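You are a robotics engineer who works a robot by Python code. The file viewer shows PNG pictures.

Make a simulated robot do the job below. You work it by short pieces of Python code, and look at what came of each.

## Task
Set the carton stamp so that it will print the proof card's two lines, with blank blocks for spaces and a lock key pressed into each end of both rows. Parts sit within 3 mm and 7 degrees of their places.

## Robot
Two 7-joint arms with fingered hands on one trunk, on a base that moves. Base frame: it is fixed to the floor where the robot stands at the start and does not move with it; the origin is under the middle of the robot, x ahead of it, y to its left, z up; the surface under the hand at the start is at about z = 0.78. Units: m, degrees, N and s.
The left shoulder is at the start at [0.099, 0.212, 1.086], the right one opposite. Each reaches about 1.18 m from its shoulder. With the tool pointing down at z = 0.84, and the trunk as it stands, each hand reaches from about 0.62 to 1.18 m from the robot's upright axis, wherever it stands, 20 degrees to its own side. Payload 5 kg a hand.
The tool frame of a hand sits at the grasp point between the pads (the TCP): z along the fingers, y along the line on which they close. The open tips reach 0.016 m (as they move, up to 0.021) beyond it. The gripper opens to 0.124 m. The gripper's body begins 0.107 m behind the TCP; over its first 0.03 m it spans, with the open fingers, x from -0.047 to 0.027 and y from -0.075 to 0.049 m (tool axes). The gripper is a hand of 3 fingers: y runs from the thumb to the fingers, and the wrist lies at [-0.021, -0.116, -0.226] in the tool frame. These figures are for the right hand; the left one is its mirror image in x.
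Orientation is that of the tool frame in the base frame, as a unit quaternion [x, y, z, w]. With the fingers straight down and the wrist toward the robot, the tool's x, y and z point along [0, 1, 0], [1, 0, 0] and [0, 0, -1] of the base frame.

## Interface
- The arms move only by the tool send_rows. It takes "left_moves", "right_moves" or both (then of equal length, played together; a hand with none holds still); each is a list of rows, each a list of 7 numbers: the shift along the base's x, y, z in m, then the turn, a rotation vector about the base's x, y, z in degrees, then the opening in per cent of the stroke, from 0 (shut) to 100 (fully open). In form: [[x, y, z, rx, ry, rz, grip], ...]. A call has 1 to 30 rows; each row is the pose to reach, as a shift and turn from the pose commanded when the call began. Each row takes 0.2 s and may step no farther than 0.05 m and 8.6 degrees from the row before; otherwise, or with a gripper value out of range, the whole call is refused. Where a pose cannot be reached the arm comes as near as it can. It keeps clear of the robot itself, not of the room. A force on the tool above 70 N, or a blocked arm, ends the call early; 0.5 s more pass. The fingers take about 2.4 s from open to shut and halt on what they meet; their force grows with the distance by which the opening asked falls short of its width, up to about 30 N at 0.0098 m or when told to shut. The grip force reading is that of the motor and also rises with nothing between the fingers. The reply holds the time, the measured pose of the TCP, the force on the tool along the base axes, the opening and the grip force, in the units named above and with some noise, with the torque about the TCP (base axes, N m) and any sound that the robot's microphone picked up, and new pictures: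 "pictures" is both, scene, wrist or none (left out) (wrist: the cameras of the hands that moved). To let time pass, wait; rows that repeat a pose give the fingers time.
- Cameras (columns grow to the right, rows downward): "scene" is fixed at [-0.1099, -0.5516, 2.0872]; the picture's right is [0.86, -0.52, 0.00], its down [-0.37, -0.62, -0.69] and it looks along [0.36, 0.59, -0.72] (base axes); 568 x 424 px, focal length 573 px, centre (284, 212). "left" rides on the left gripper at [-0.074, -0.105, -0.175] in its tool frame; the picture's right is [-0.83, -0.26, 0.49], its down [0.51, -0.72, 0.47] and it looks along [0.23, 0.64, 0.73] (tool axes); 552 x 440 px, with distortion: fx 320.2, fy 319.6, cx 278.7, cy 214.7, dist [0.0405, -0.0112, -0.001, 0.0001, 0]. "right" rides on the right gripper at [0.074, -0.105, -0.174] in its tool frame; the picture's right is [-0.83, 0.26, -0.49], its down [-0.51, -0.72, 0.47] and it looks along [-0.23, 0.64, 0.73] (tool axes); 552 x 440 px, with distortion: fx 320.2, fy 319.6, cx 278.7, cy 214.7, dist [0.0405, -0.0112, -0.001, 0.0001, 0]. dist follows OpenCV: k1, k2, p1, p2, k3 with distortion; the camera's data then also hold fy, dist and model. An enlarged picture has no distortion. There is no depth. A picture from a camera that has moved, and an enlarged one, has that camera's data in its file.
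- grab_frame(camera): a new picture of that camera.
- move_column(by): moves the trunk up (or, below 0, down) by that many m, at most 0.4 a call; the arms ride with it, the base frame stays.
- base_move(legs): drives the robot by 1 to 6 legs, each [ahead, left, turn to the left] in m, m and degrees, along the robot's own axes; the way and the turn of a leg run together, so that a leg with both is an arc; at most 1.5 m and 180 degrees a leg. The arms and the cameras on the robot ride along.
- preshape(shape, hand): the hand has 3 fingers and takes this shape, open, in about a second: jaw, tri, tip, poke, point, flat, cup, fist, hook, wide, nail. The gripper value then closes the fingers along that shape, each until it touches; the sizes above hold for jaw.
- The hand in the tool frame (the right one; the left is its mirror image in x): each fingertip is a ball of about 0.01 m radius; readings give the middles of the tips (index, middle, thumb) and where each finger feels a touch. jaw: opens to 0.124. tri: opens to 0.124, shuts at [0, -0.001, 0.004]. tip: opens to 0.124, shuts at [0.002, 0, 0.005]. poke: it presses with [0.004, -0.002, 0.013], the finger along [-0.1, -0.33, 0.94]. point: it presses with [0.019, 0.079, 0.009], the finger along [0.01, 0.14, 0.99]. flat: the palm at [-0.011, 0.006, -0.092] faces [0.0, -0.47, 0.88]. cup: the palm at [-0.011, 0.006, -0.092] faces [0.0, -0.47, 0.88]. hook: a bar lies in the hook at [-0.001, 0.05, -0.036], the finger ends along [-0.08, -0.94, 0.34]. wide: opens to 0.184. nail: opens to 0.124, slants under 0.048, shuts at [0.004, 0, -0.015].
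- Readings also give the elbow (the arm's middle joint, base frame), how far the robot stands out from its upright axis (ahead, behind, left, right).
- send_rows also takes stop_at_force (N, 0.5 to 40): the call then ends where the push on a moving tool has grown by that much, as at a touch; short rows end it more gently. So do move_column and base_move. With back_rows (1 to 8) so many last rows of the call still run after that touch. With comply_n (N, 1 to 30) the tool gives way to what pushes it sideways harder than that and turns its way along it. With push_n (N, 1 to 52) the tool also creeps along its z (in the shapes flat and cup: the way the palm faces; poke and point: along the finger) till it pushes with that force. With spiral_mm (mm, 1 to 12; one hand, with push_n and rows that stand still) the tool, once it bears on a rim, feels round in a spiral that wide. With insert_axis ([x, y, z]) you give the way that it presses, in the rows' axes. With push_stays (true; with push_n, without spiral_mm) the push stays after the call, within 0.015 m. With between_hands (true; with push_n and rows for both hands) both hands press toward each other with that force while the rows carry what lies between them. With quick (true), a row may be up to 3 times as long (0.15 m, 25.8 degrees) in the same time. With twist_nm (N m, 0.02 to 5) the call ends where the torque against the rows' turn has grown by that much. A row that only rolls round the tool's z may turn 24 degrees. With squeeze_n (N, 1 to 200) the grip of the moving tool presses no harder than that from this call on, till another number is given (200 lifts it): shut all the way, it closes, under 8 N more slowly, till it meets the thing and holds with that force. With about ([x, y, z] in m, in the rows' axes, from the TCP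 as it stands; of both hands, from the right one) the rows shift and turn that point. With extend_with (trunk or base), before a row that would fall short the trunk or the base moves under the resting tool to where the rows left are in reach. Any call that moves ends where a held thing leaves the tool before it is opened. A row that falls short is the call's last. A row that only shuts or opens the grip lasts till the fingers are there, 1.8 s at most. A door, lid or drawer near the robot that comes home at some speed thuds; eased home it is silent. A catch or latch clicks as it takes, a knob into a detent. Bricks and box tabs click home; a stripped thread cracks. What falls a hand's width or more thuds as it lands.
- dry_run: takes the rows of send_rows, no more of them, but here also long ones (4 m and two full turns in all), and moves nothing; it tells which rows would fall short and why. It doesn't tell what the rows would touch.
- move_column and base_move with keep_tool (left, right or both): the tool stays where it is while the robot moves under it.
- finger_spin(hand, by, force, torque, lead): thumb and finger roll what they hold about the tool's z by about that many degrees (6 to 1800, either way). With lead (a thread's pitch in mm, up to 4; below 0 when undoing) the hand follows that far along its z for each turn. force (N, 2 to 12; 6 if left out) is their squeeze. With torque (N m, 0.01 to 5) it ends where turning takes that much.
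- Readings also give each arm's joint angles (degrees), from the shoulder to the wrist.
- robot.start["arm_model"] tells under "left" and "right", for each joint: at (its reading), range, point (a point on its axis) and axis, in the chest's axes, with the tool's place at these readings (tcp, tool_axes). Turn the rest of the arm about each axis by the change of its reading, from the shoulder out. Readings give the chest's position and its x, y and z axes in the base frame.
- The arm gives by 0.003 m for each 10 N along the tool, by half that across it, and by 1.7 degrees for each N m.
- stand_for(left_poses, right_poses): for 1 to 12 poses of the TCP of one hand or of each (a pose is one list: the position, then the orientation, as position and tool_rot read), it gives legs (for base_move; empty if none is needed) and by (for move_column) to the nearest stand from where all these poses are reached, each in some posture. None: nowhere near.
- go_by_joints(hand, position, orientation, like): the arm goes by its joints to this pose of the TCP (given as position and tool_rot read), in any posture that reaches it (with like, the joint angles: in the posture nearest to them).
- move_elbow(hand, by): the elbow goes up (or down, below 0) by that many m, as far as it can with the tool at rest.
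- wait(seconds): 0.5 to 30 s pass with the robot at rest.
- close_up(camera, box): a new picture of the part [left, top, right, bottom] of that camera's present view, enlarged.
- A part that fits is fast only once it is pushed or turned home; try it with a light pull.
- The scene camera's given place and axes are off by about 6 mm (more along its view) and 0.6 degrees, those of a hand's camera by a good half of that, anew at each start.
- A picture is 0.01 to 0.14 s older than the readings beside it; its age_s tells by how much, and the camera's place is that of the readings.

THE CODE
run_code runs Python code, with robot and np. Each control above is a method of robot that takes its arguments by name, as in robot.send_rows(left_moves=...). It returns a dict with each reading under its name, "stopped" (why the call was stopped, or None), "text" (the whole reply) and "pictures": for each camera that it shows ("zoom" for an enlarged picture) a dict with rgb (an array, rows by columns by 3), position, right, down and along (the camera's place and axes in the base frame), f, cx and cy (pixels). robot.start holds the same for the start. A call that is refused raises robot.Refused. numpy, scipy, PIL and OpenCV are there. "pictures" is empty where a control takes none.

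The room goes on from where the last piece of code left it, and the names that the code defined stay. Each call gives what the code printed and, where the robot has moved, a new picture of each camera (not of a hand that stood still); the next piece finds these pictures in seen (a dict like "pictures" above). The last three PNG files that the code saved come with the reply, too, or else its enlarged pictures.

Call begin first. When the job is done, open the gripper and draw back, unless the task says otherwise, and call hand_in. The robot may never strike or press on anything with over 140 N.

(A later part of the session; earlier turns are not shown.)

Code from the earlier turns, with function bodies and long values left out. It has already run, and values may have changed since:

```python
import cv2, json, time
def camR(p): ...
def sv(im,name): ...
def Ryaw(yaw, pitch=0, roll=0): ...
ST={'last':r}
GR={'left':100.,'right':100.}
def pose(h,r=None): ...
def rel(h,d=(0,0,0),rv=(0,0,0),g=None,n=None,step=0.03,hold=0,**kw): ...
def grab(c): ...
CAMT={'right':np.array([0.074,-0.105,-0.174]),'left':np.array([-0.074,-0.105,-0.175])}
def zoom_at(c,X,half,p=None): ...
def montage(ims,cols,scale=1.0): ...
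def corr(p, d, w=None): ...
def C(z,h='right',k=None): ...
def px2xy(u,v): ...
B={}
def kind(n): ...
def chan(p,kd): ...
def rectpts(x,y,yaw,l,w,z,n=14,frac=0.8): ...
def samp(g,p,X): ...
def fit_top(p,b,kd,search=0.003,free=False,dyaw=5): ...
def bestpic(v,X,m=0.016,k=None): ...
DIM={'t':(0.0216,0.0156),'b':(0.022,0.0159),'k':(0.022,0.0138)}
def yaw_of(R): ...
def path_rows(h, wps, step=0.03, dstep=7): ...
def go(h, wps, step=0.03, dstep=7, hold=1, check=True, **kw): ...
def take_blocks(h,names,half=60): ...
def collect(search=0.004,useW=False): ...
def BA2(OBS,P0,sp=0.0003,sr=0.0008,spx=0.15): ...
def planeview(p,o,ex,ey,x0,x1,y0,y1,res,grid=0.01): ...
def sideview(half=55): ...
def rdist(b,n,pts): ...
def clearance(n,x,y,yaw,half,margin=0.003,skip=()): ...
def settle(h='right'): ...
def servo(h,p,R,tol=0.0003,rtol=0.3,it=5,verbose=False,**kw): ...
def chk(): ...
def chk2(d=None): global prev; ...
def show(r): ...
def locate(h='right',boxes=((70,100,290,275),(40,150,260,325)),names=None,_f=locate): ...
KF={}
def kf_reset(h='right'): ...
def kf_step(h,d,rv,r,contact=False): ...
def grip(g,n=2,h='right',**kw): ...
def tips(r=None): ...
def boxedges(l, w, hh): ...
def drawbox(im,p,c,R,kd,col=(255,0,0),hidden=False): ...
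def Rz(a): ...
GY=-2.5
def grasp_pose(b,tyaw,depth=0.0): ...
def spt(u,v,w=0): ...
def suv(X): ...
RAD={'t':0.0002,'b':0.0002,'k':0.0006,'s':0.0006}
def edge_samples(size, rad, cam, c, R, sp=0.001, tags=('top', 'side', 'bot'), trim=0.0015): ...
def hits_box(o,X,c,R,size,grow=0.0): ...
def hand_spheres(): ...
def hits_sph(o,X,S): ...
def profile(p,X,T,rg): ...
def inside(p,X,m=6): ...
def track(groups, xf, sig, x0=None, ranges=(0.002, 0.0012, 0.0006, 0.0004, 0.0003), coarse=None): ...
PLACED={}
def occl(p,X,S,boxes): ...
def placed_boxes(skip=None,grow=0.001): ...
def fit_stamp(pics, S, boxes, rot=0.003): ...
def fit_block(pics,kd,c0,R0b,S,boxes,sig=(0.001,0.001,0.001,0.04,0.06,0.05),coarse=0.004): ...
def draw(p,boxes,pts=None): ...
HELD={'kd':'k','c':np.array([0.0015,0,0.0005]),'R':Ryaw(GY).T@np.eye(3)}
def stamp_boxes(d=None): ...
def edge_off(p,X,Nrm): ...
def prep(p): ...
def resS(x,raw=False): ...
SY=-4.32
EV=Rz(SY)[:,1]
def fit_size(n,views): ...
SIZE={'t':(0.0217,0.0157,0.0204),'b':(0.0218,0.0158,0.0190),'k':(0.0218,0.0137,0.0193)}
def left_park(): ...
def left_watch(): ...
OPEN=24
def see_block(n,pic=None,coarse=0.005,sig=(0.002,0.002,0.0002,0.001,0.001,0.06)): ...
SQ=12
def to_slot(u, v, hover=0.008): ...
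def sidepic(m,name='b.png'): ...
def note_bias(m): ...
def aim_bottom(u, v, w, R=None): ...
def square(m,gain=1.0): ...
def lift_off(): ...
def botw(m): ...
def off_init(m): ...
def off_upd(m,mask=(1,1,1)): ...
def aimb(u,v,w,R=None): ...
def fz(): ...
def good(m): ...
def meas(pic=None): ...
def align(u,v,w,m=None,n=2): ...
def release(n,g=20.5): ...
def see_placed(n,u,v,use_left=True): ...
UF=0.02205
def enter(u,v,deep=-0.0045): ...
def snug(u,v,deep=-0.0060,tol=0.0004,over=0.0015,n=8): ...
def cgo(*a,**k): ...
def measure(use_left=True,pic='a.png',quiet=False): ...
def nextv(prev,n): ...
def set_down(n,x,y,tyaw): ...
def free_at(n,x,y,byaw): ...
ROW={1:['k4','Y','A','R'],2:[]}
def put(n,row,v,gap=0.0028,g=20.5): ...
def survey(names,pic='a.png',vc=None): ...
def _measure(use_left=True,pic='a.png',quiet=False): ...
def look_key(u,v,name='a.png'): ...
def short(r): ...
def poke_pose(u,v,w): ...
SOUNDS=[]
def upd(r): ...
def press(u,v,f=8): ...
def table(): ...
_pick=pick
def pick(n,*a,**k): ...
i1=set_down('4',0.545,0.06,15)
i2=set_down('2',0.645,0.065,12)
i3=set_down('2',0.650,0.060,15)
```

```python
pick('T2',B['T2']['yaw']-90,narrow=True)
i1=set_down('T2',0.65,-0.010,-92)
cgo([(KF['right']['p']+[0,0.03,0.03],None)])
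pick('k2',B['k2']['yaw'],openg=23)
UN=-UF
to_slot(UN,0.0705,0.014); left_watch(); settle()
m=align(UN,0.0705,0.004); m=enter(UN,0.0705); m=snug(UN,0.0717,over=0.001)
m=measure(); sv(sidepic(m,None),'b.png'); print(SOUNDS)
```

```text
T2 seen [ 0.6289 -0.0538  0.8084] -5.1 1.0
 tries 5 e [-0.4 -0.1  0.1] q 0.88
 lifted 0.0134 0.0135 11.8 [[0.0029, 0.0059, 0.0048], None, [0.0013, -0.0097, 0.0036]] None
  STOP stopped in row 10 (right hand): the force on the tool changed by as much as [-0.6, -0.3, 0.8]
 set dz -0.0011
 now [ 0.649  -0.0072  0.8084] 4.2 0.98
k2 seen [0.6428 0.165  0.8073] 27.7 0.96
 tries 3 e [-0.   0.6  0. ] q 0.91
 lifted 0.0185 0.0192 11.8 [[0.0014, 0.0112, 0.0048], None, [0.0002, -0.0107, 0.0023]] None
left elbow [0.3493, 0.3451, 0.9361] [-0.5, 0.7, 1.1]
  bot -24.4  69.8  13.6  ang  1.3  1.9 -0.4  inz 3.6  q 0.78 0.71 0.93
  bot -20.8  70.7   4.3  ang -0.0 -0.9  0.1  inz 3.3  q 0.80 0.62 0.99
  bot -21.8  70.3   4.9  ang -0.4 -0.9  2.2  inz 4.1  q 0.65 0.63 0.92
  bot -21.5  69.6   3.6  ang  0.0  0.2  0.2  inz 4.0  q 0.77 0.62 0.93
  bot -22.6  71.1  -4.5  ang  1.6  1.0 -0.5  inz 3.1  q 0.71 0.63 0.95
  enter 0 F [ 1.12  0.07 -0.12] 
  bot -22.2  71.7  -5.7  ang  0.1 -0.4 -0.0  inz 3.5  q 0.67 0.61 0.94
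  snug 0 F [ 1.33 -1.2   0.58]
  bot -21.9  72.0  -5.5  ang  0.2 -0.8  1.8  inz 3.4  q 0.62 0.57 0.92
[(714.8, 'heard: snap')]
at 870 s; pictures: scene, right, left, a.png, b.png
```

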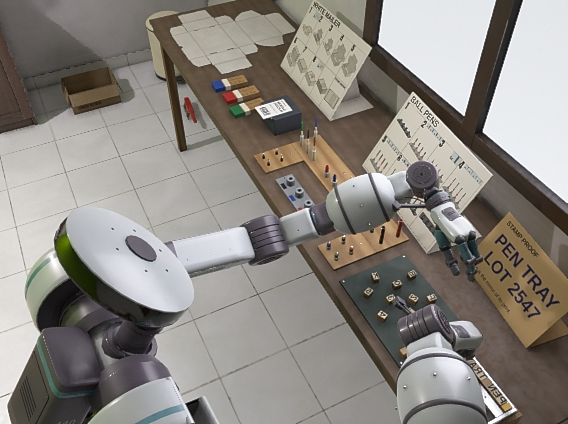

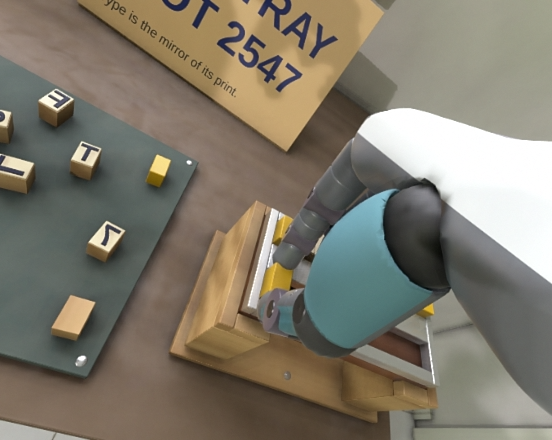

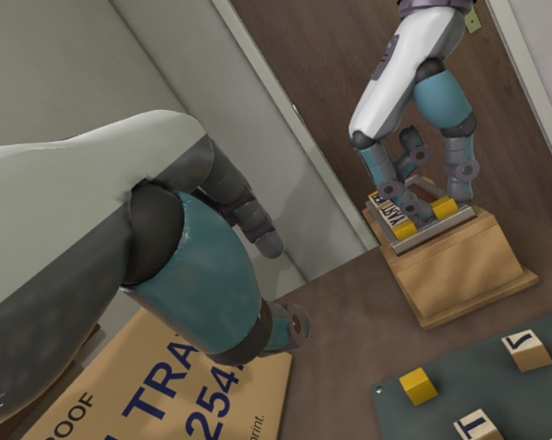

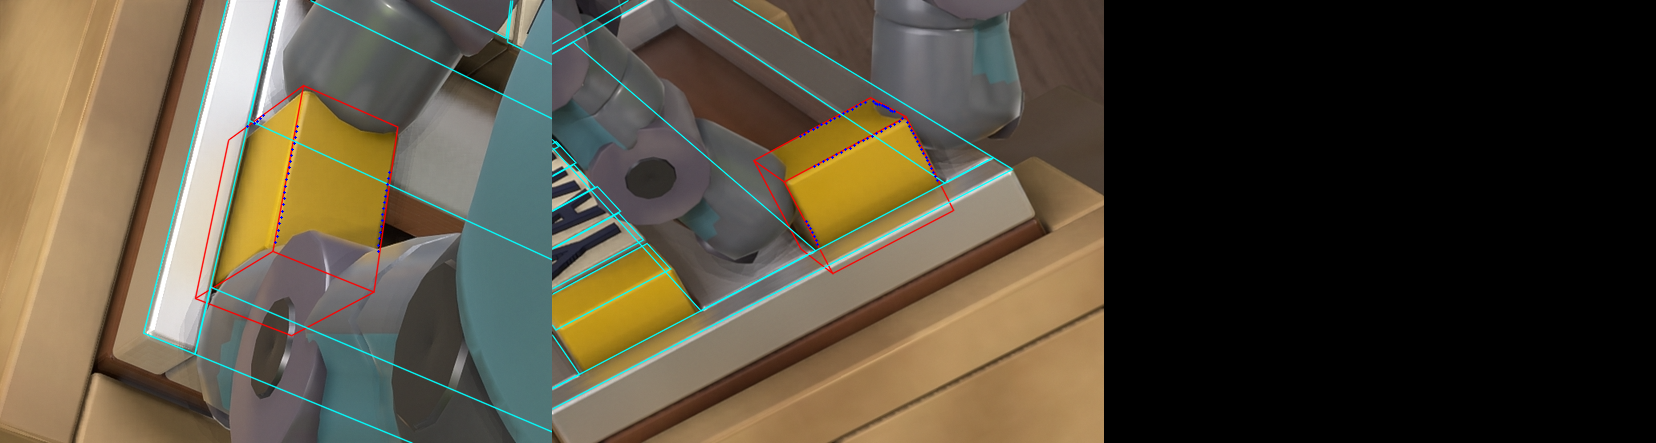

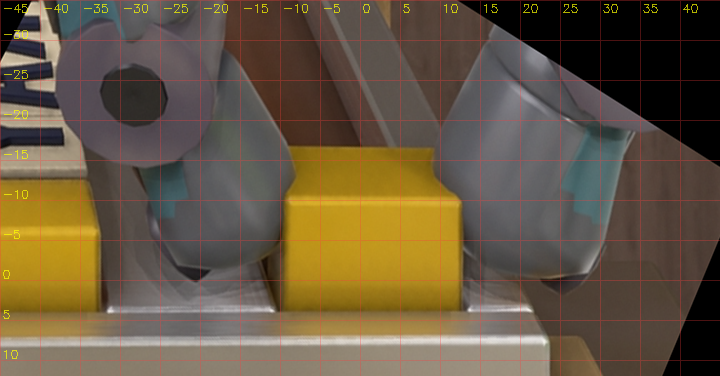

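```python
def good(m): return m['q'][0]>0.48 and m['q'][1]>0.4 and m['q'][2]>0.6
release('k2',19.5); PLACED['k2']={'uvw':(UN,0.072,0.0093)}; ROW[2].append('k2')
left_park(); pick('7',B['7']['yaw'])
put('7',2,0.0570,g=19.5); print(SOUNDS)
```

```text
7 seen [ 0.5861 -0.0476  0.8084] -9.7 1.0
 tries 2 e [ 0.2 -0.1 -0.4] q 0.9
 lifted 0.0168 0.0168 12.4 [[0.0026, 0.0103, 0.0056], None, [0.0011, -0.0113, 0.0039]] None
left elbow [0.3468, 0.3446, 0.9335] [-0.6, 0.9, 0.3]
  bot -26.0  53.6  12.6  ang  0.2 -1.0  0.1  inz 4.3  q 0.71 0.81 0.97
  bot -21.9  54.8   2.1  ang  0.3  0.1  0.2  inz 3.3  q 0.59 0.73 0.94
  bot -21.8  54.5   4.4  ang -0.6  0.0  0.2  inz 3.7  q 0.67 0.74 0.90
  bot -21.5  55.3  -3.9  ang  0.4 -0.3 -0.6  inz 3.7  q 0.43 0.71 0.87
Traceback (most recent call last):
  File "code65", line 5, in <module>
    put('7',2,0.0570,g=19.5); print(SOUNDS)
    ~~~^^^^^^^^^^^^^^^^^^^^^
  File "code49", line 25, in put
    m=align(u,v-gap,0.004); m=enter(u,v-gap); m=snug(u,v)
                              ~~~~~^^^^^^^^^
  File "code46", line 5, in enter
    r=cgo([(aimb(u+du,v,deep),None)],step=0.001,stop_at_force=2.0,contact=True); F=fz(); m=meas()
                                                                                           ~~~~^^
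  File "code44", line 18, in meas
    if not good(m): measure(pic='a.png',quiet=True); raise Exception('poor measurement')
                                                     ^^^^^^^^^^^^^^^^^^^^^^^^^^^^^^^^^^^
Exception: poor measurement
at 904 s; pictures: scene, right, left, a.png
```

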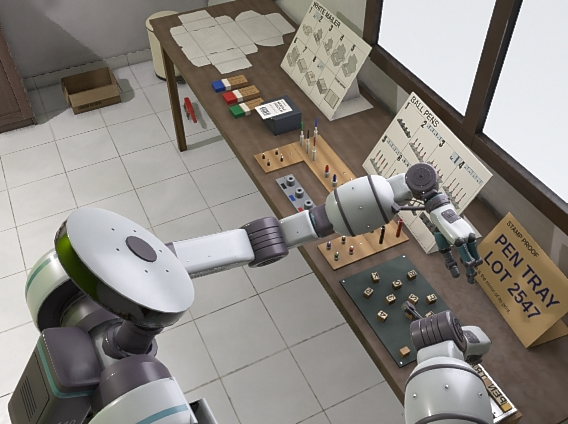

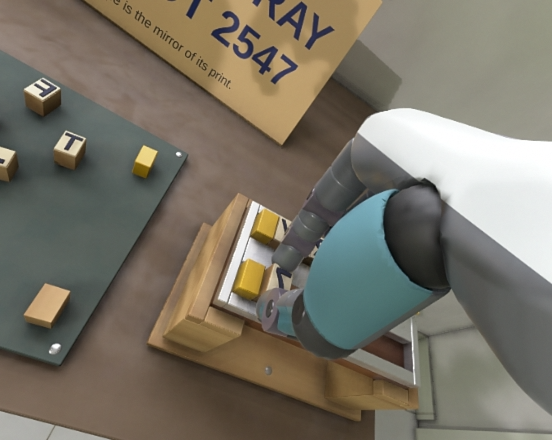

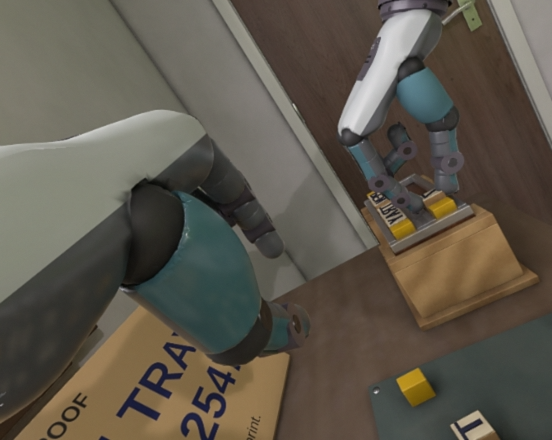

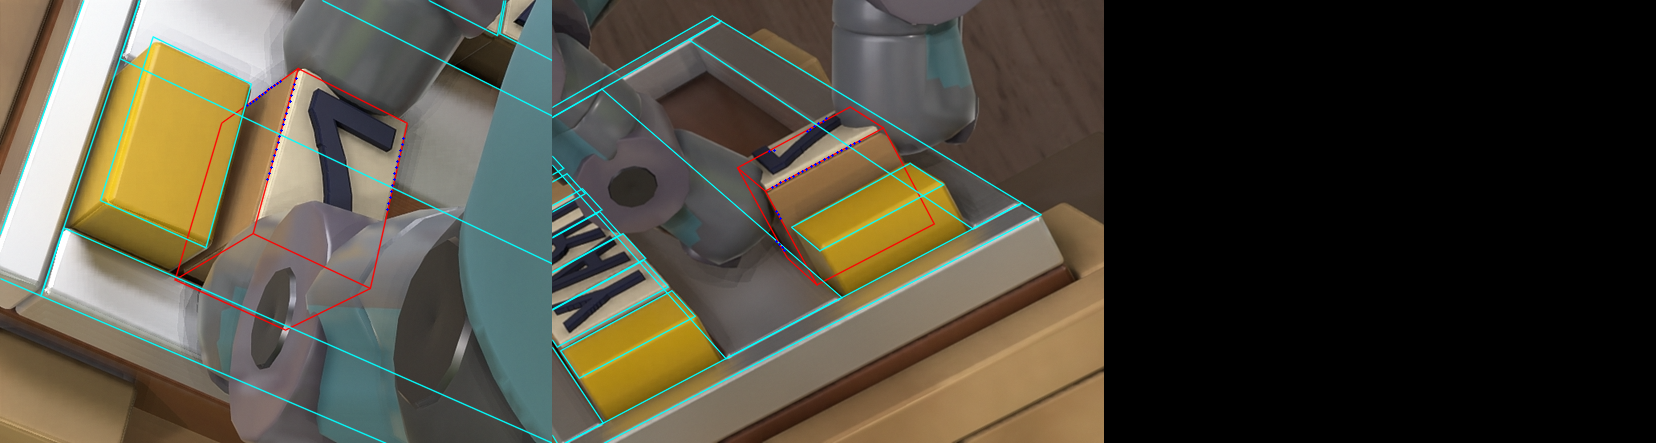

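```python
from matplotlib.path import Path as MPath
```

```text
Traceback (most recent call last):
  File "code66", line 2, in <module>
    from matplotlib.path import Path as MPath
ModuleNotFoundError: No module named 'matplotlib'
at 904 s; pictures: none, as the robot has not moved
```

```python
HMASK=np.zeros((440,552),np.uint8)
cv2.fillPoly(HMASK,[np.array([(292,305),(302,255),(322,215),(330,170),(348,135),(370,108),(405,103),(552,135),(552,415),(447,298),(388,342),(338,368),(296,350)])],1)
def occl(p,X,S,boxes):
    o=np.array(p['position']); hid=hits_sph(o,X,S) if S else np.zeros(len(X),bool)
    for c,R,size,gw in boxes: hid|=hits_box(o,X,c,R,size,gw)
    pr_,Rr_=pose('right')
    if S and np.linalg.norm(o-(pr_+Rr_@CAMT['right']))<0.03:
        Xc=(X-o)@camR(p); u=np.clip(np.round(Xc[:,0]/Xc[:,2]*320.2+278.7).astype(int),0,551); v=np.clip(np.round(Xc[:,1]/Xc[:,2]*319.6+214.7).astype(int),0,439)
        hid|=HMASK[v,u]>0
    return hid
m=meas()
m=snug(UN,0.0570)
release('7',19.5); PLACED['7']={'uvw':(UN,0.0568,0.0104)}; ROW[2].append('7'); survey(ROW[2]); print(SOUNDS)
```

```text
bot -21.7  55.1  -3.8  ang  0.0 -0.2 -1.1  inz 2.9  q 0.47 0.71 0.89
Traceback (most recent call last):
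  File "code67", line 12, in <module>
    m=meas()
  File "code44", line 18, in meas
    if not good(m): measure(pic='a.png',quiet=True); raise Exception('poor measurement')
                                                     ^^^^^^^^^^^^^^^^^^^^^^^^^^^^^^^^^^^
Exception: poor measurement
at 904 s; pictures: a.png
```

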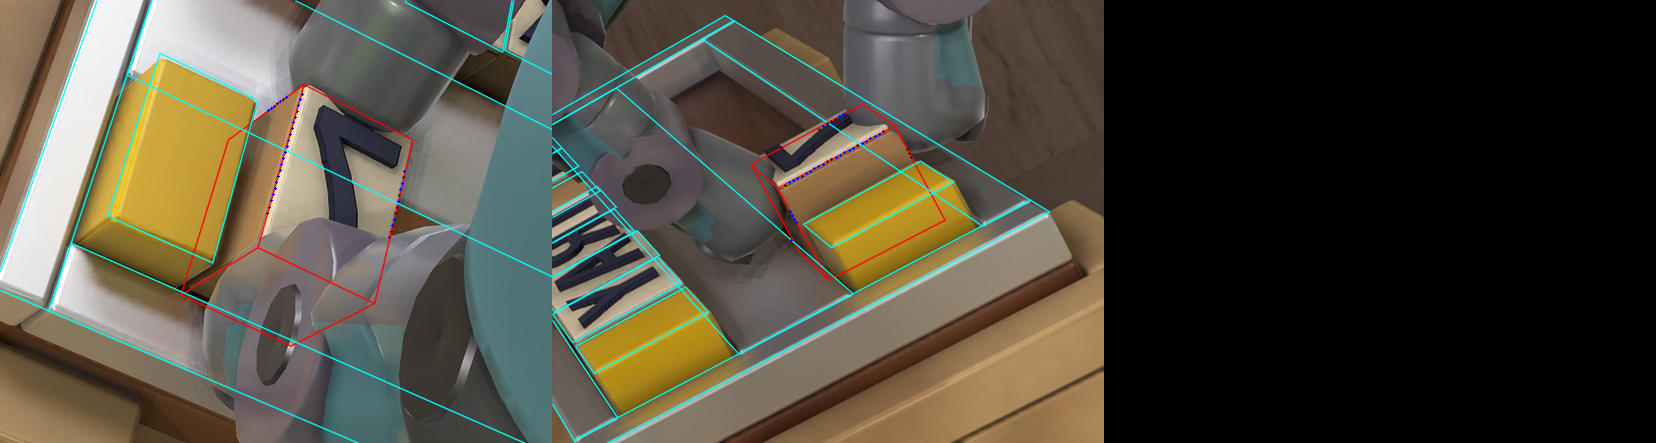

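```python
def good(m): return m['q'][0]>0.33 and m['q'][1]>0.4 and m['q'][2]>0.6
m=snug(UN,0.0570)
release('7',19.5); PLACED['7']={'uvw':(UN,0.0568,0.0104)}; ROW[2].append('7'); survey(ROW[2]); print(SOUNDS)
```

```text
bot -19.7  57.1  -3.4  ang  1.4  1.1  0.8  inz 2.1  q 0.68 0.68 0.82
  snug 0 F [ 0.33 -0.19 -0.04]
  bot -22.3  57.2  -2.7  ang  1.0  1.1 -0.5  inz 2.7  q 0.66 0.72 1.00
  snug 1 F [ 0.56  0.28 -0.24]
  bot -20.1  57.0  -3.7  ang  0.1  0.6 -0.5  inz 2.1  q 0.62 0.70 0.98
  snug 2 F [-0.02 -0.42 -0.43]
survey q0.93 k2 -22.4 72.4 a0.0 g0.9|7 -22.0 56.7 a-0.3 g1.0|
[(714.8, 'heard: snap')]
at 915 s; pictures: scene, right, a.png
```

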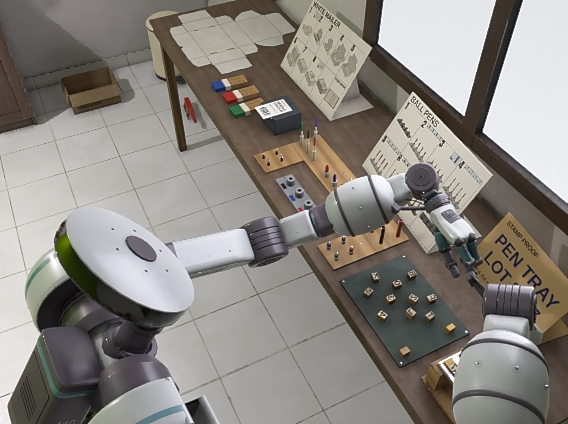

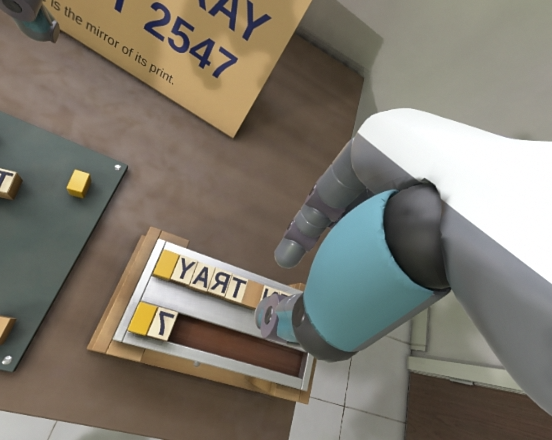

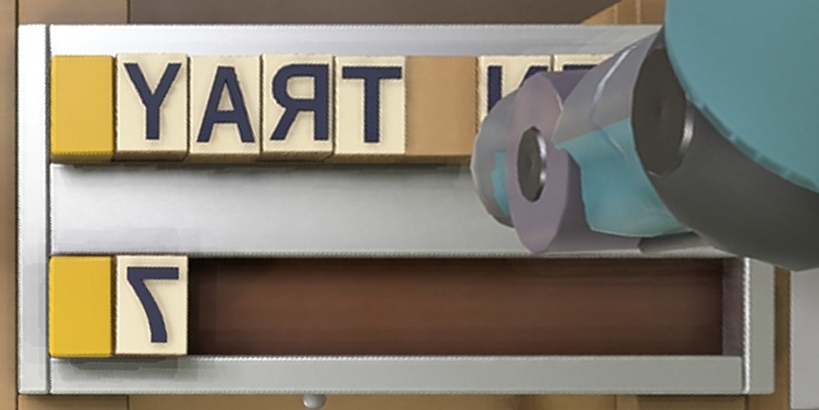

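```python
PC=np.array([0.0015,0.0022,0.0037])
left_park(); pick('4',B['4']['yaw'])
put('4',2,nextv('7','4')+0.0005,g=19.5)
left_park(); pick('5',B['5']['yaw'])
put('5',2,nextv('4','5')+0.0005,g=19.5); print(SOUNDS)
```

```text
4 seen [0.5427 0.0594 0.8084] -71.1 1.0
 tries 3 e [-0.7  1.  -0.1] q 1.0
 lifted 0.0183 0.0183 11.6 [[0.0024, 0.0124, 0.0054], None, [0.0016, -0.0098, 0.0047]] None
left elbow [0.3494, 0.3515, 0.9356] [0.1, 0.0, -0.7]
  bot -23.1  39.4  14.1  ang -0.2 -0.6 -0.8  inz 4.7  q 0.66 0.86 0.95
  bot -22.3  37.8   3.3  ang  0.4 -0.7 -1.1  inz 4.4  q 0.82 0.78 0.91
  bot -22.5  38.0   4.3  ang -0.9 -0.2  0.1  inz 4.3  q 0.70 0.75 0.82
  bot -22.4  38.5  -5.6  ang -3.2 -0.3  0.2  inz 4.2  q 0.65 0.75 0.93
  enter 0 F [-0.03 -0.32 -0.09] 
  bot -22.2  40.1  -6.9  ang -3.8 -0.3  0.8  inz 4.4  q 0.80 0.72 0.92
  snug 0 F [ 0.14 -1.05  0.27]
  bot -21.7  40.2  -6.7  ang -4.0 -0.8  2.4  inz 4.3  q 0.81 0.74 0.93
  snug 1 F [-0.49 -0.56  0.06]
  bot -20.6  41.6  -5.7  ang -2.1 -2.9  3.4  inz 4.3  q 0.77 0.73 0.74
  snug 2 F [ 0.15 -2.    0.49]
survey q1.00 k2 -22.4 72.4 a-0.5 g0.7|7 -22.0 57.1 a0.2 g0.9|4 -22.2 40.9 a0.1 g1.0|
5 seen [0.556  0.1408 0.8084] 18.4 0.98
 tries 1 e [ 0.3  1.  -0.6] q 0.99
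 lifted 0.0186 0.0186 12.0 [[0.0021, 0.0104, 0.005], None, [0.0, -0.0119, 0.0041]] None
left elbow [0.3462, 0.3503, 0.9435] [0.2, 0.6, -0.2]
  bot -24.4  20.2  12.4  ang -0.4  0.4  0.6  inz 4.6  q 0.95 0.82 0.93
  bot -21.7  23.2   2.3  ang  0.0 -0.7 -0.9  inz 6.3  q 0.96 0.72 0.90
  bot -21.6  23.9   5.1  ang -0.4 -0.3 -0.8  inz 5.1  q 0.96 0.75 0.90
  bot -21.3  23.0  -4.6  ang -3.1 -0.4  1.2  inz 6.2  q 0.97 0.66 0.90
  enter 0 F [-0.01 -0.16 -0.24] 
  bot -21.2  24.4  -5.7  ang -3.8 -0.3  1.8  inz 5.4  q 0.99 0.67 0.93
  snug 0 F [-0.35 -1.32  0.32]
  bot -21.9  24.7  -4.5  ang -4.8  0.1  1.5  inz 5.7  q 0.95 0.67 0.93
  snug 1 F [ 0.43 -2.46  0.32]
  bot -22.5  24.7  -5.3  ang -4.7 -0.7  2.3  inz 4.5  q 0.95 0.66 0.95
  snug 2 F [-0.22 -2.36  0.62]
  bot -22.6  23.3  -4.8  ang -5.4 -0.3  1.1  inz 5.5  q 0.93 0.67 0.96
  snug 3 F [-0.11 -3.38  0.76]
  bot -22.0  24.8  -6.0  ang -5.1 -0.4  0.2  inz 4.9  q 0.94 0.67 1.00
  snug 4 F [ 0.01 -2.99  0.74]
  bot -22.3  24.9  -5.1  ang -5.7 -0.3 -0.2  inz 4.4  q 0.94 0.67 1.00
  snug 5 F [ 0.7  -3.33  0.38]
  bot -21.6  26.1  -5.4  ang -5.0 -0.1  0.3  inz 5.3  q 0.98 0.67 0.89
  snug 6 F [-0.27 -3.25  0.61]
  bot -22.4  25.0  -5.1  ang -5.5  0.5 -0.2  inz 5.1  q 0.99 0.66 0.94
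  snug 7 F [ 0.41 -3.75 -0.11]
survey q0.99 k2 -22.4 72.3 a-0.3 g0.6|7 -22.0 57.1 a0.1 g1.0|4 -22.2 41.1 a0.2 g0.9|5 -22.0 24.1 a0.0 g0.4|
[(714.8, 'heard: snap')]
at 1005 s; pictures: scene, right, left, a.png
```

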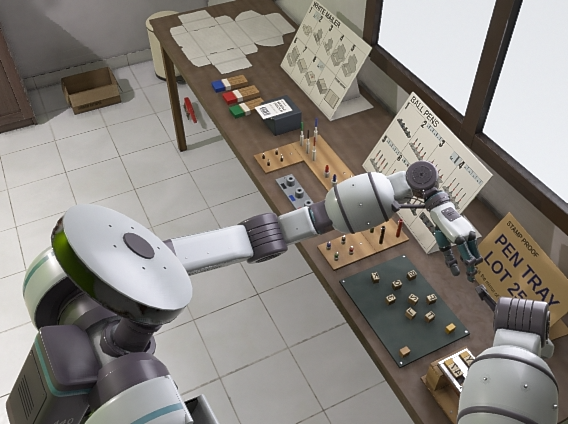

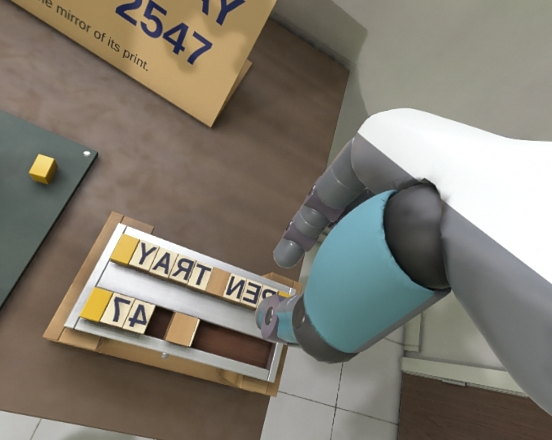

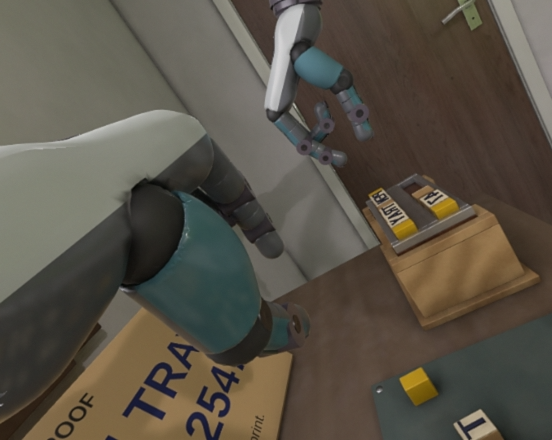

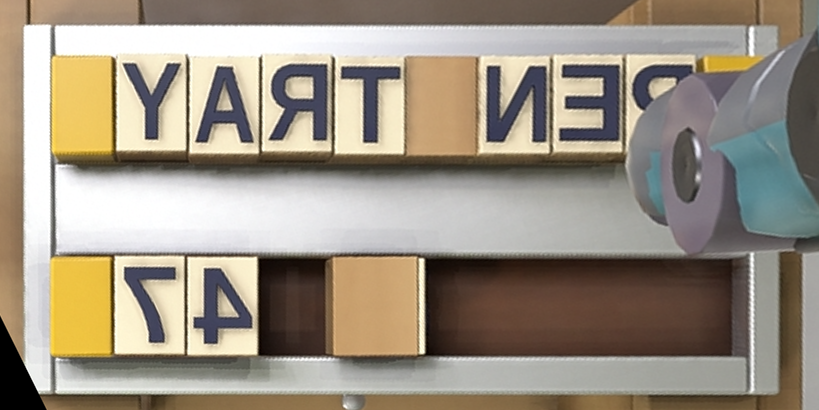

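```python
PLACED.pop('5'); ROW[2].remove('5')
cgo([(spt(-0.02,0.0,0.09),Ryaw(SY))])
r=upd(robot.preshape(shape='poke',hand='right')); GR['right']=0; rel('right',n=3); kf_reset()
RP=Ryaw(SY,-20)
BALL=np.array([0.0045,0.0035,0.0075])
def ball_at(u,v,w,R): return spt(u,v,w)-R@BALL
cgo([(ball_at(UN,0.011,0.05,RP),RP),(ball_at(UN,0.011,0.006+0.0097+0.008,RP),RP)],step=0.015); settle()
print(ST['last']['right_fingertips'],ST['last']['right_joint angles'])
look_key(UN,0.011);
```

```text
[[0.0045, 0.0011, 0.0045], [-0.0133, -0.0045, -0.057], [0.0099, -0.0046, -0.0504]] [138.0, 72.3, -110.0, 126.2, -147.4, 58.4, -101.2]
at 1012 s; pictures: scene, right, a.png
```

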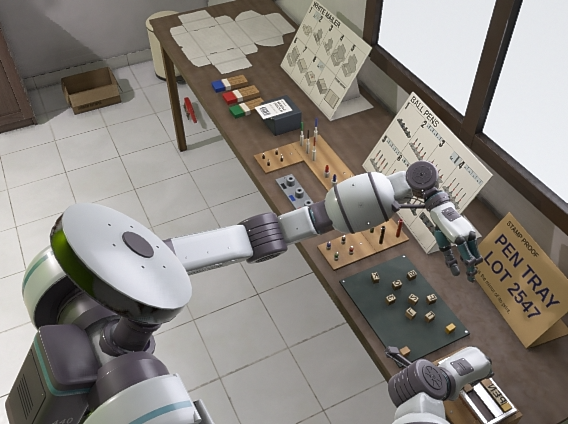

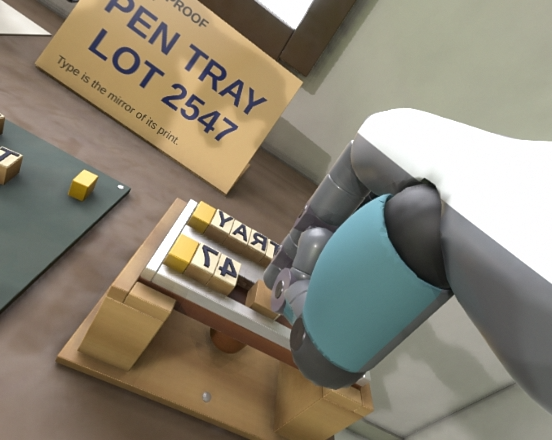

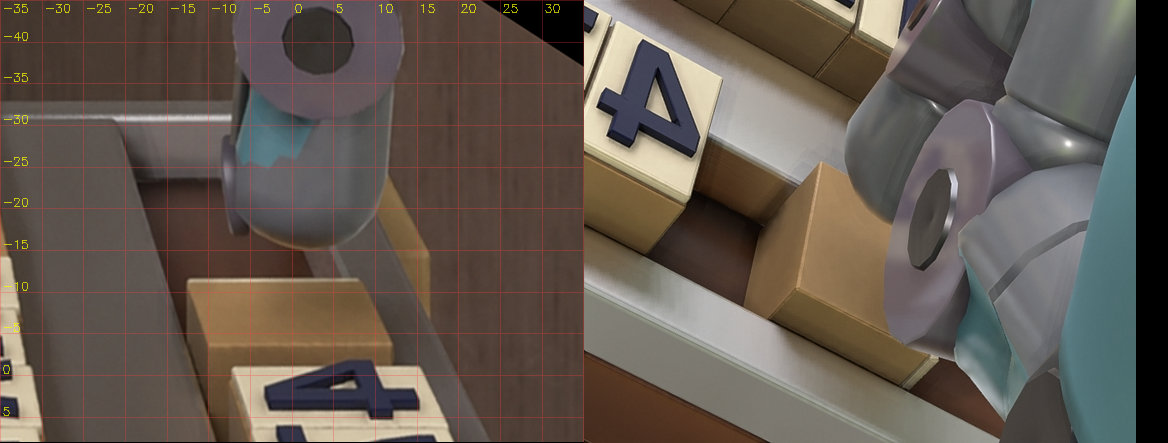

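```python
r=cgo([(ball_at(UN+0.003,0.012,0.006+0.0097+0.005,RP),None)],step=0.003)
r=cgo([(ball_at(UN+0.003,0.012,0.006+0.0097-0.003,RP),None)],step=0.001,stop_at_force=1.5,contact=True); short(r)
r=rel('right',n=4,push_n=1.5,insert_axis=[0,0,-1]); short(r)
r=rel('right',-EV*0.012,n=8,push_n=1.5,insert_axis=[0,0,-1]); short(r)
look_key(UN,0.0);
```

```text
STOP stopped in row 9 (right hand): the force on the tool changed by as much as  [0.8, 0.7, 1.5]
  suv [-24.5   7.8  20. ] F [0.8, 0.7, 1.5] None tip [0.0051, 0.0004, 0.0044] touch [[0.0075, 0.0035, 0.0154], None, None] ["stopped in row 9 (right hand): the force on the tool changed by as much as was asked; the commanded pose now lies on the row's line, as far along as the tool got"]
  suv [-24.4   7.7  19.5] F [0.1, 0.1, 0.3] [0.12, 0.18, 1.0] tip [0.0042, 0.0015, 0.0042] touch [[0.0069, 0.0009, 0.0138], None, None] []
  suv [-25.2  -3.8  18.8] F [0.1, 0.9, 0.0] None tip [0.0042, 0.0015, 0.0042] touch [[0.005, 0.0002, 0.0131], None, None] []
at 1018 s; pictures: scene, right, a.png
```

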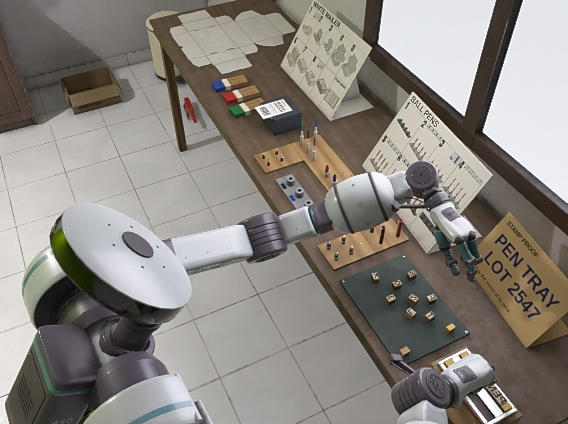

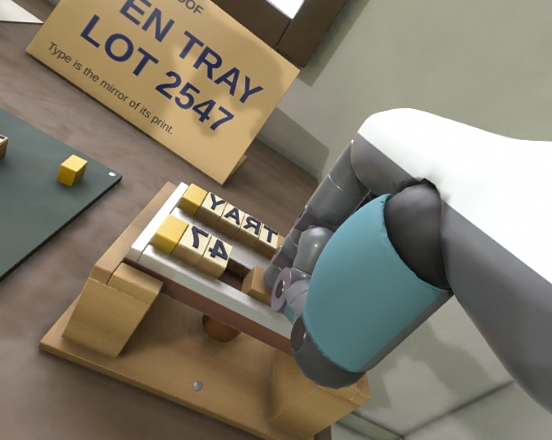

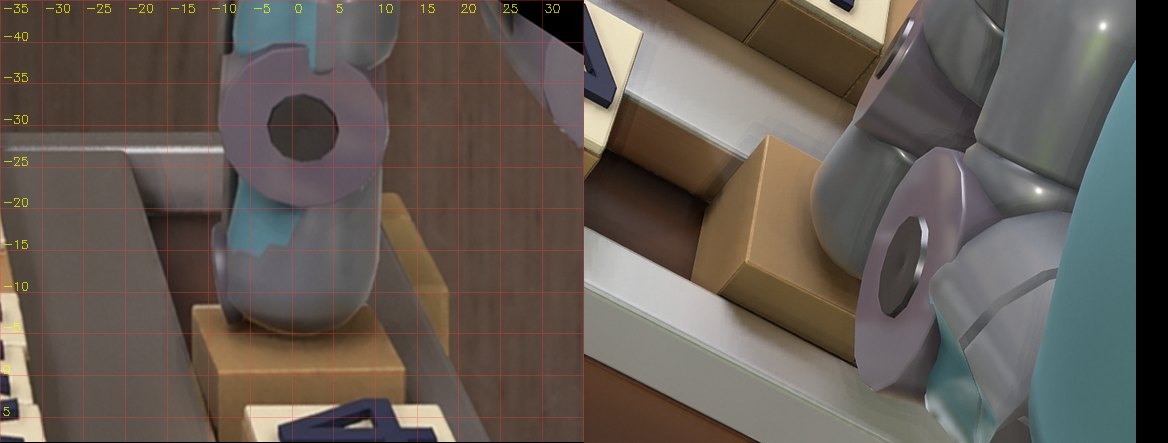

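```python
kf_reset(); cgo([(KF['right']['p']+[0,0,0.008],None)],step=0.003)
cgo([(ball_at(UN+0.003,0.019,0.024,RP),None)],step=0.004)
r=cgo([(ball_at(UN+0.003,0.019,0.0115,RP),None)],step=0.001,stop_at_force=2,contact=True); short(r)
r=cgo([(KF['right']['p']-EV*0.021,None)],step=0.001,stop_at_force=3,contact=True); short(r)
cgo([(KF['right']['p']+EV*0.002+[0,0,0.03],None)],step=0.005)
cgo([(spt(-0.02,-0.03,0.09),Ryaw(SY))])
r=upd(robot.preshape(shape='tip',hand='right')); GR['right']=100; grip(22.5,n=2); kf_reset()
zs=survey(ROW[2],vc=-0.02)
```

```text
STOP stopped in row 14 (right hand): the force on the tool changed by as much as [-0.2, -0.2, 0.6]
  suv [-24.2  13.9  19. ] F [-0.2, -0.2, 0.6] None tip [0.0046, 0.0007, 0.0046] touch [[-0.0021, 0.0033, 0.0148], None, None] ["stopped in row 14 (right hand): the force on the tool changed by as much as was asked; the commanded pose now lies on the row's line, as far along as the tool got"]
  suv [-23.8  -6.8  20. ] F [0.7, -0.5, -0.1] None tip [0.0036, 0.0013, 0.0036] touch [[0.0021, -0.0021, 0.0128], None, None] []
survey q0.96 k2 -22.4 72.4 a0.8 g0.4|7 -22.0 57.2 a0.2 g0.9|4 -22.3 41.2 a-0.1 g0.9|
at 1037 s; pictures: scene, right, a.png
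```

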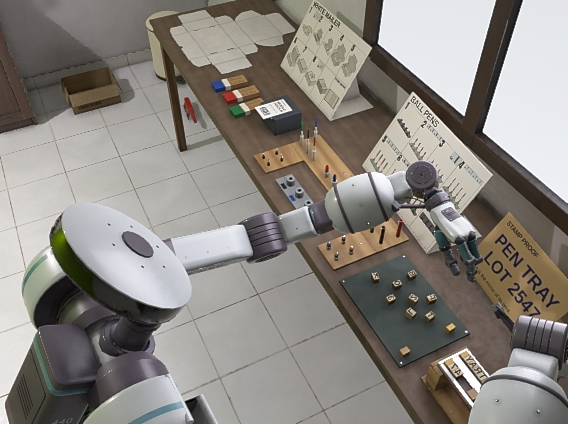

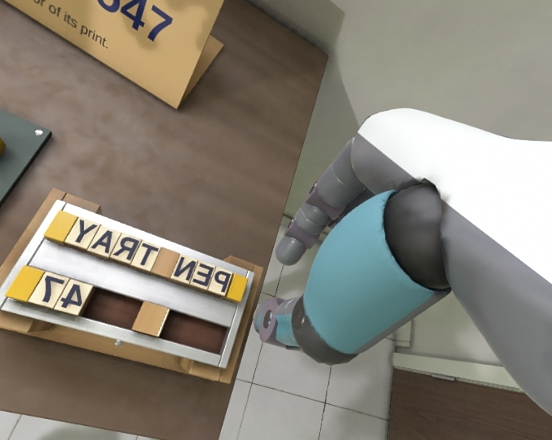

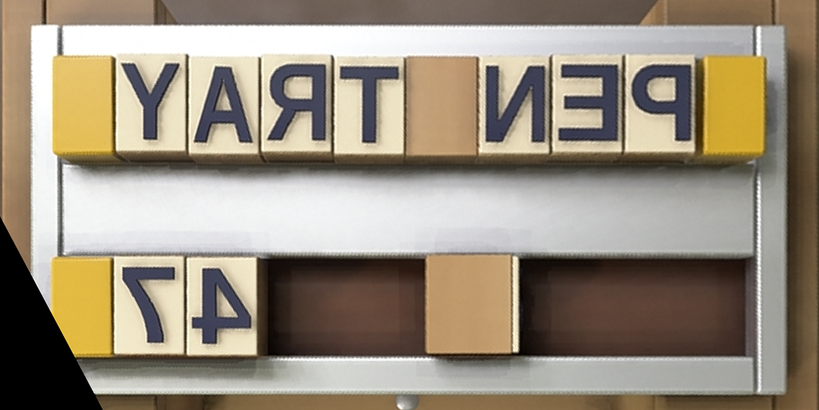

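```python
SIZE['y']=(0.0218,0.0204,0.0158); RAD['y']=0.0002; DIM['y']=(0.0218,0.0204)
LY={'u':-0.0219,'v':-0.014}
def see_lying(pic='a.png'):
    p,R=pose('right'); S=hand_spheres(); c0=spt(LY['u'],LY['v'],0.006); bx=placed_boxes()+[(c0,Rz(SY),SIZE['y'],0.002)]
    fr=grab('right'); pr=[C(zoom_at('right',c0,50,fr)),C(zoom_at('right',spt(0.01,0.045),100,fr)),C(zoom_at('right',spt(0.01,-0.05),75,fr))]
    pr,back,Rw,q1=fit_stamp(pr,S,bx,0.0018); pt=back(p); Rt=Rw@R; S=[(back(c),r_) for c,r_ in S]
    SB=[(spt(*c),Rz(SY),sz,0.0005) for c,sz in stamp_boxes()]
    c,Rb,sd,q,info=fit_block([pr[0]],'y',c0,Rz(SY),S,placed_boxes()+SB,sig=(0.0004,0.001,0.0002,0.002,0.002,0.02),coarse=0.003)
    ch=Rt.T@(c-pt)
    print('lying',np.round(suv(c)*1000,1),'tcp',np.round(suv(pt)*1000,1),'read',np.round(suv(p)*1000,1),'in tool',np.round(ch*1000,1),'q %.2f %.2f'%(q1,q))
    bxs=[(c,Rb,SIZE['y'],(255,0,0))]+[(a,b_,s_,(0,255,255)) for a,b_,s_,_ in SB]
    if pic: sv(montage([draw(pr[0],bxs,info[0][1]),draw(pr[1],bxs)],2),pic)
    return ch,Rt,q1,q
left_park()
RY=Ryaw(SY-90+GY)
tg=spt(LY['u'],LY['v'],0.006)-RY@PC
cgo([(tg+[0,0,0.075],Ryaw(-50)),(tg+[0,0,0.06],RY),(tg+[0,0,0.022],RY)]); settle()
print(ST['last']['right_joint angles'],ST['last']['right_elbow'],ST['last']['right_fingertips'],ST['last']['right_width'])
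see_lying();
```

```text
[146.3, 45.1, -117.4, 100.0, -97.5, 107.6, -34.5] [0.2369, -0.4295, 1.2302] [[0.002, 0.0242, 0.0048], [-0.0133, -0.0045, -0.057], [0.0001, -0.0251, 0.004]] 0.0284
lying [-21.7 -13.7   6. ] tcp [-23.6  -9.   32.2] read [-24.5 -10.2  32.8] in tool [ 2.1  4.5 26.3] q 0.99 0.99
at 1046 s; pictures: scene, right, left, a.png
```

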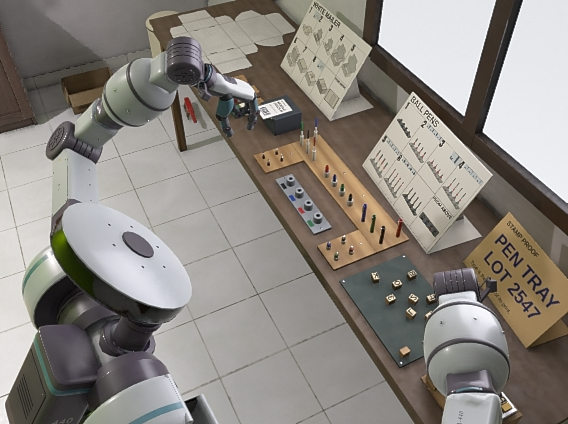

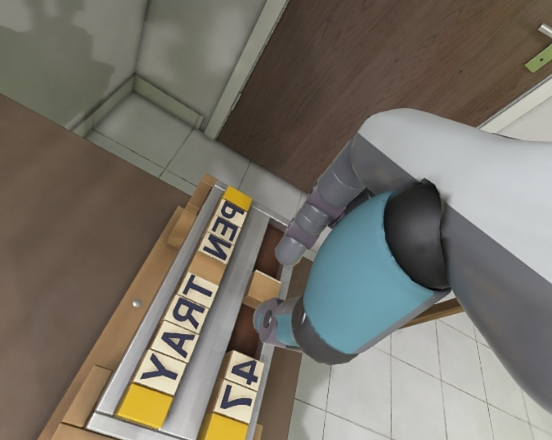

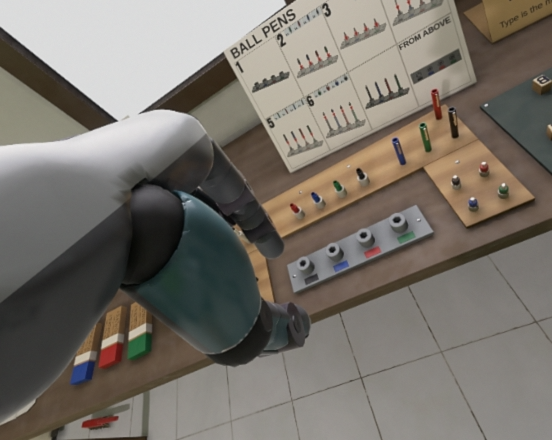

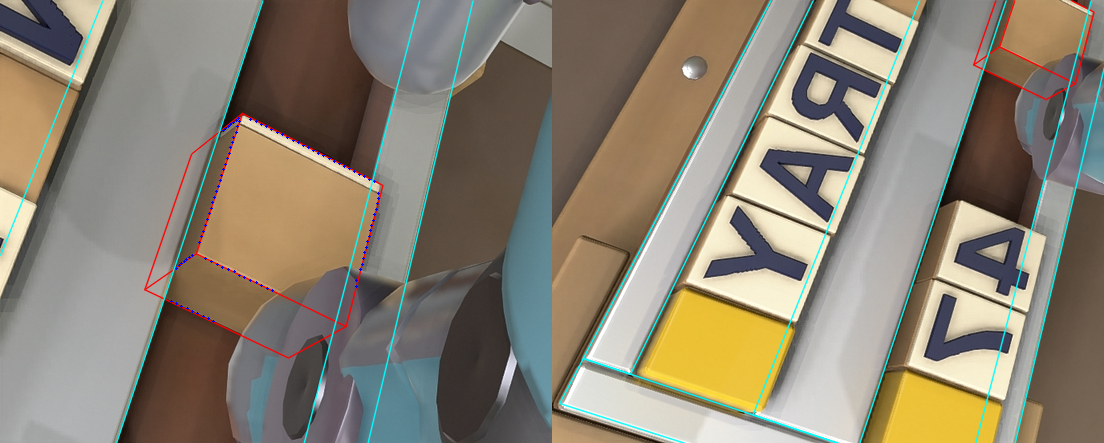

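```python
LY.update(u=-0.0218,v=-0.0137)
pc=np.array([0.0012,0.0022,0.0040])
aim=KF['right']['p']+RY@(np.array([0.0021,0.0045,0.0263])-pc)*np.array([0.7,0.7,1])
cgo([(aim+[0,0,0.010],None)],step=0.003); settle(); ch,Rt,_,_=see_lying(None)
e=ch-pc-[0,0,0.010]; aim=aim+0.4*(Rt@e)
r=cgo([(aim,None)],step=0.001,stop_at_force=2.5,contact=True); short(r); print(fz())
ch,Rt,_,_=see_lying()
```

```text
lying [-21.7 -13.8   6. ] tcp [-23.4 -14.2  20.6] read [-23.4 -14.5  20.7] in tool [ 1.7 -0.6 14.6] q 0.91 1.00
  suv [-24.4 -10.9   9.6] F [0.7, -0.5, -0.6] None tip [0.002, 0.0242, 0.0048] touch None []
[-0.25  0.08  0.06]
lying [-21.8 -13.9   6. ] tcp [-23.6 -10.    8.8] read [-24.4 -10.9   9.7] in tool [2.  3.8 2.8] q 0.92 0.94
at 1051 s; pictures: scene, right, a.png
```

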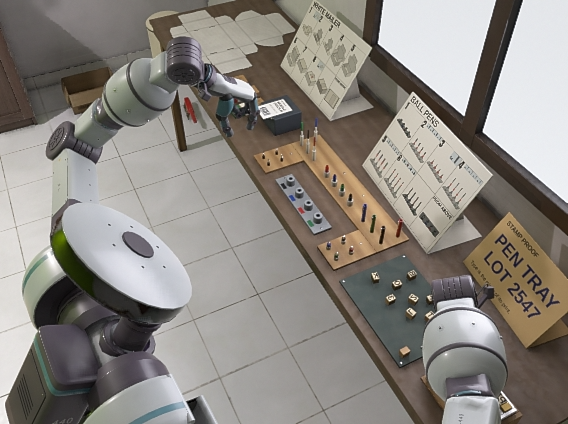

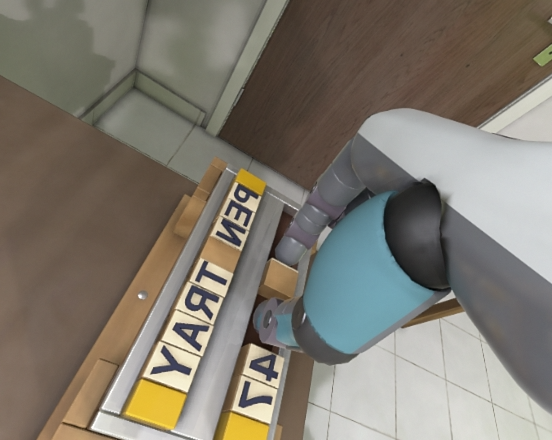

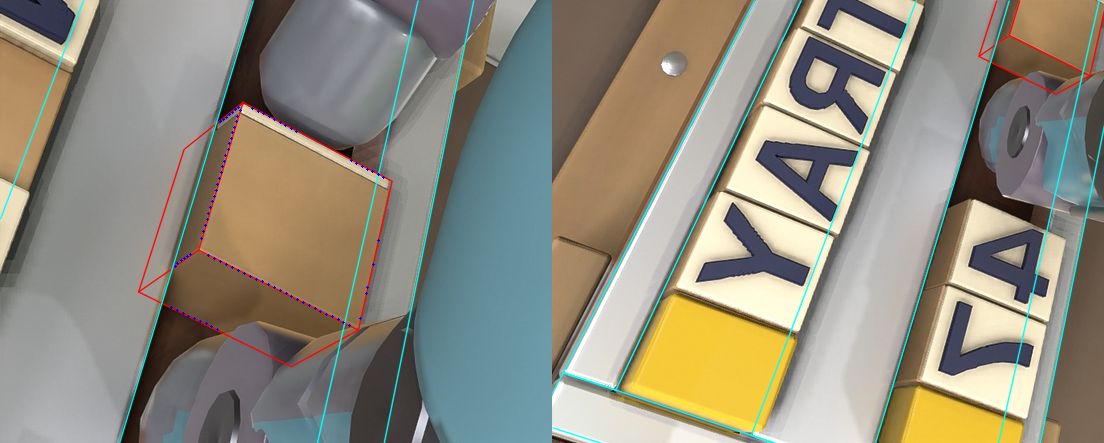

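```python
r=grip(0,n=3,squeeze_n=SQ); print(r['right_width'],r.get('right_touch'),r['right_force'])
r=cgo([(KF['right']['p']+[0,0,0.014],None)],step=0.002,contact=True); print(r['right_width'],r.get('right_touch'),r['right_force'])
r=cgo([(KF['right']['p']+[0,0,0.035],None)],step=0.008); print(r['right_width'],r.get('right_touch'),r['right_force'])
p,R=pose('right'); z=zoom_at('right',p+[0,0,-0.008],55); sv(z['rgb'],'a.png')
for roll,y in ((45,0.04),(-45,0.03)):
    rows=path_rows('right',[([0.56,-0.02,0.94],Ryaw(-50)),([0.538,y,0.88],Ryaw(0)),([0.538,y,0.86],Ryaw(0,0,roll)),([0.538,y,0.805],Ryaw(0,0,roll))],0.08,15)
    print(roll,robot.dry_run(right_moves=rows)['text'])
```

```text
0.0184 [[0.0021, 0.0109, 0.0052], None, [0.0006, -0.0101, 0.0032]] [1.0, 0.0, 0.3]
0.0186 [[0.0018, 0.0117, 0.0049], None, [0.0001, -0.0103, 0.0036]] [-0.2, 0.4, 0.6]
0.0192 [[0.0014, 0.0115, 0.0052], None, [0.0004, -0.0106, 0.0032]] [0.1, -0.3, 0.1]
45 every row is in reach
right fingertips at the last pose, as now bent (base frame): [[0.556, 0.047, 0.803], [0.536, -0.017, 0.846], [0.52, 0.045, 0.804]]
-45 every row is in reach
right fingertips at the last pose, as now bent (base frame): [[0.556, 0.03, 0.8], [0.536, 0.073, 0.865], [0.52, 0.031, 0.803]]
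at 1056 s; pictures: scene, right, a.png
```

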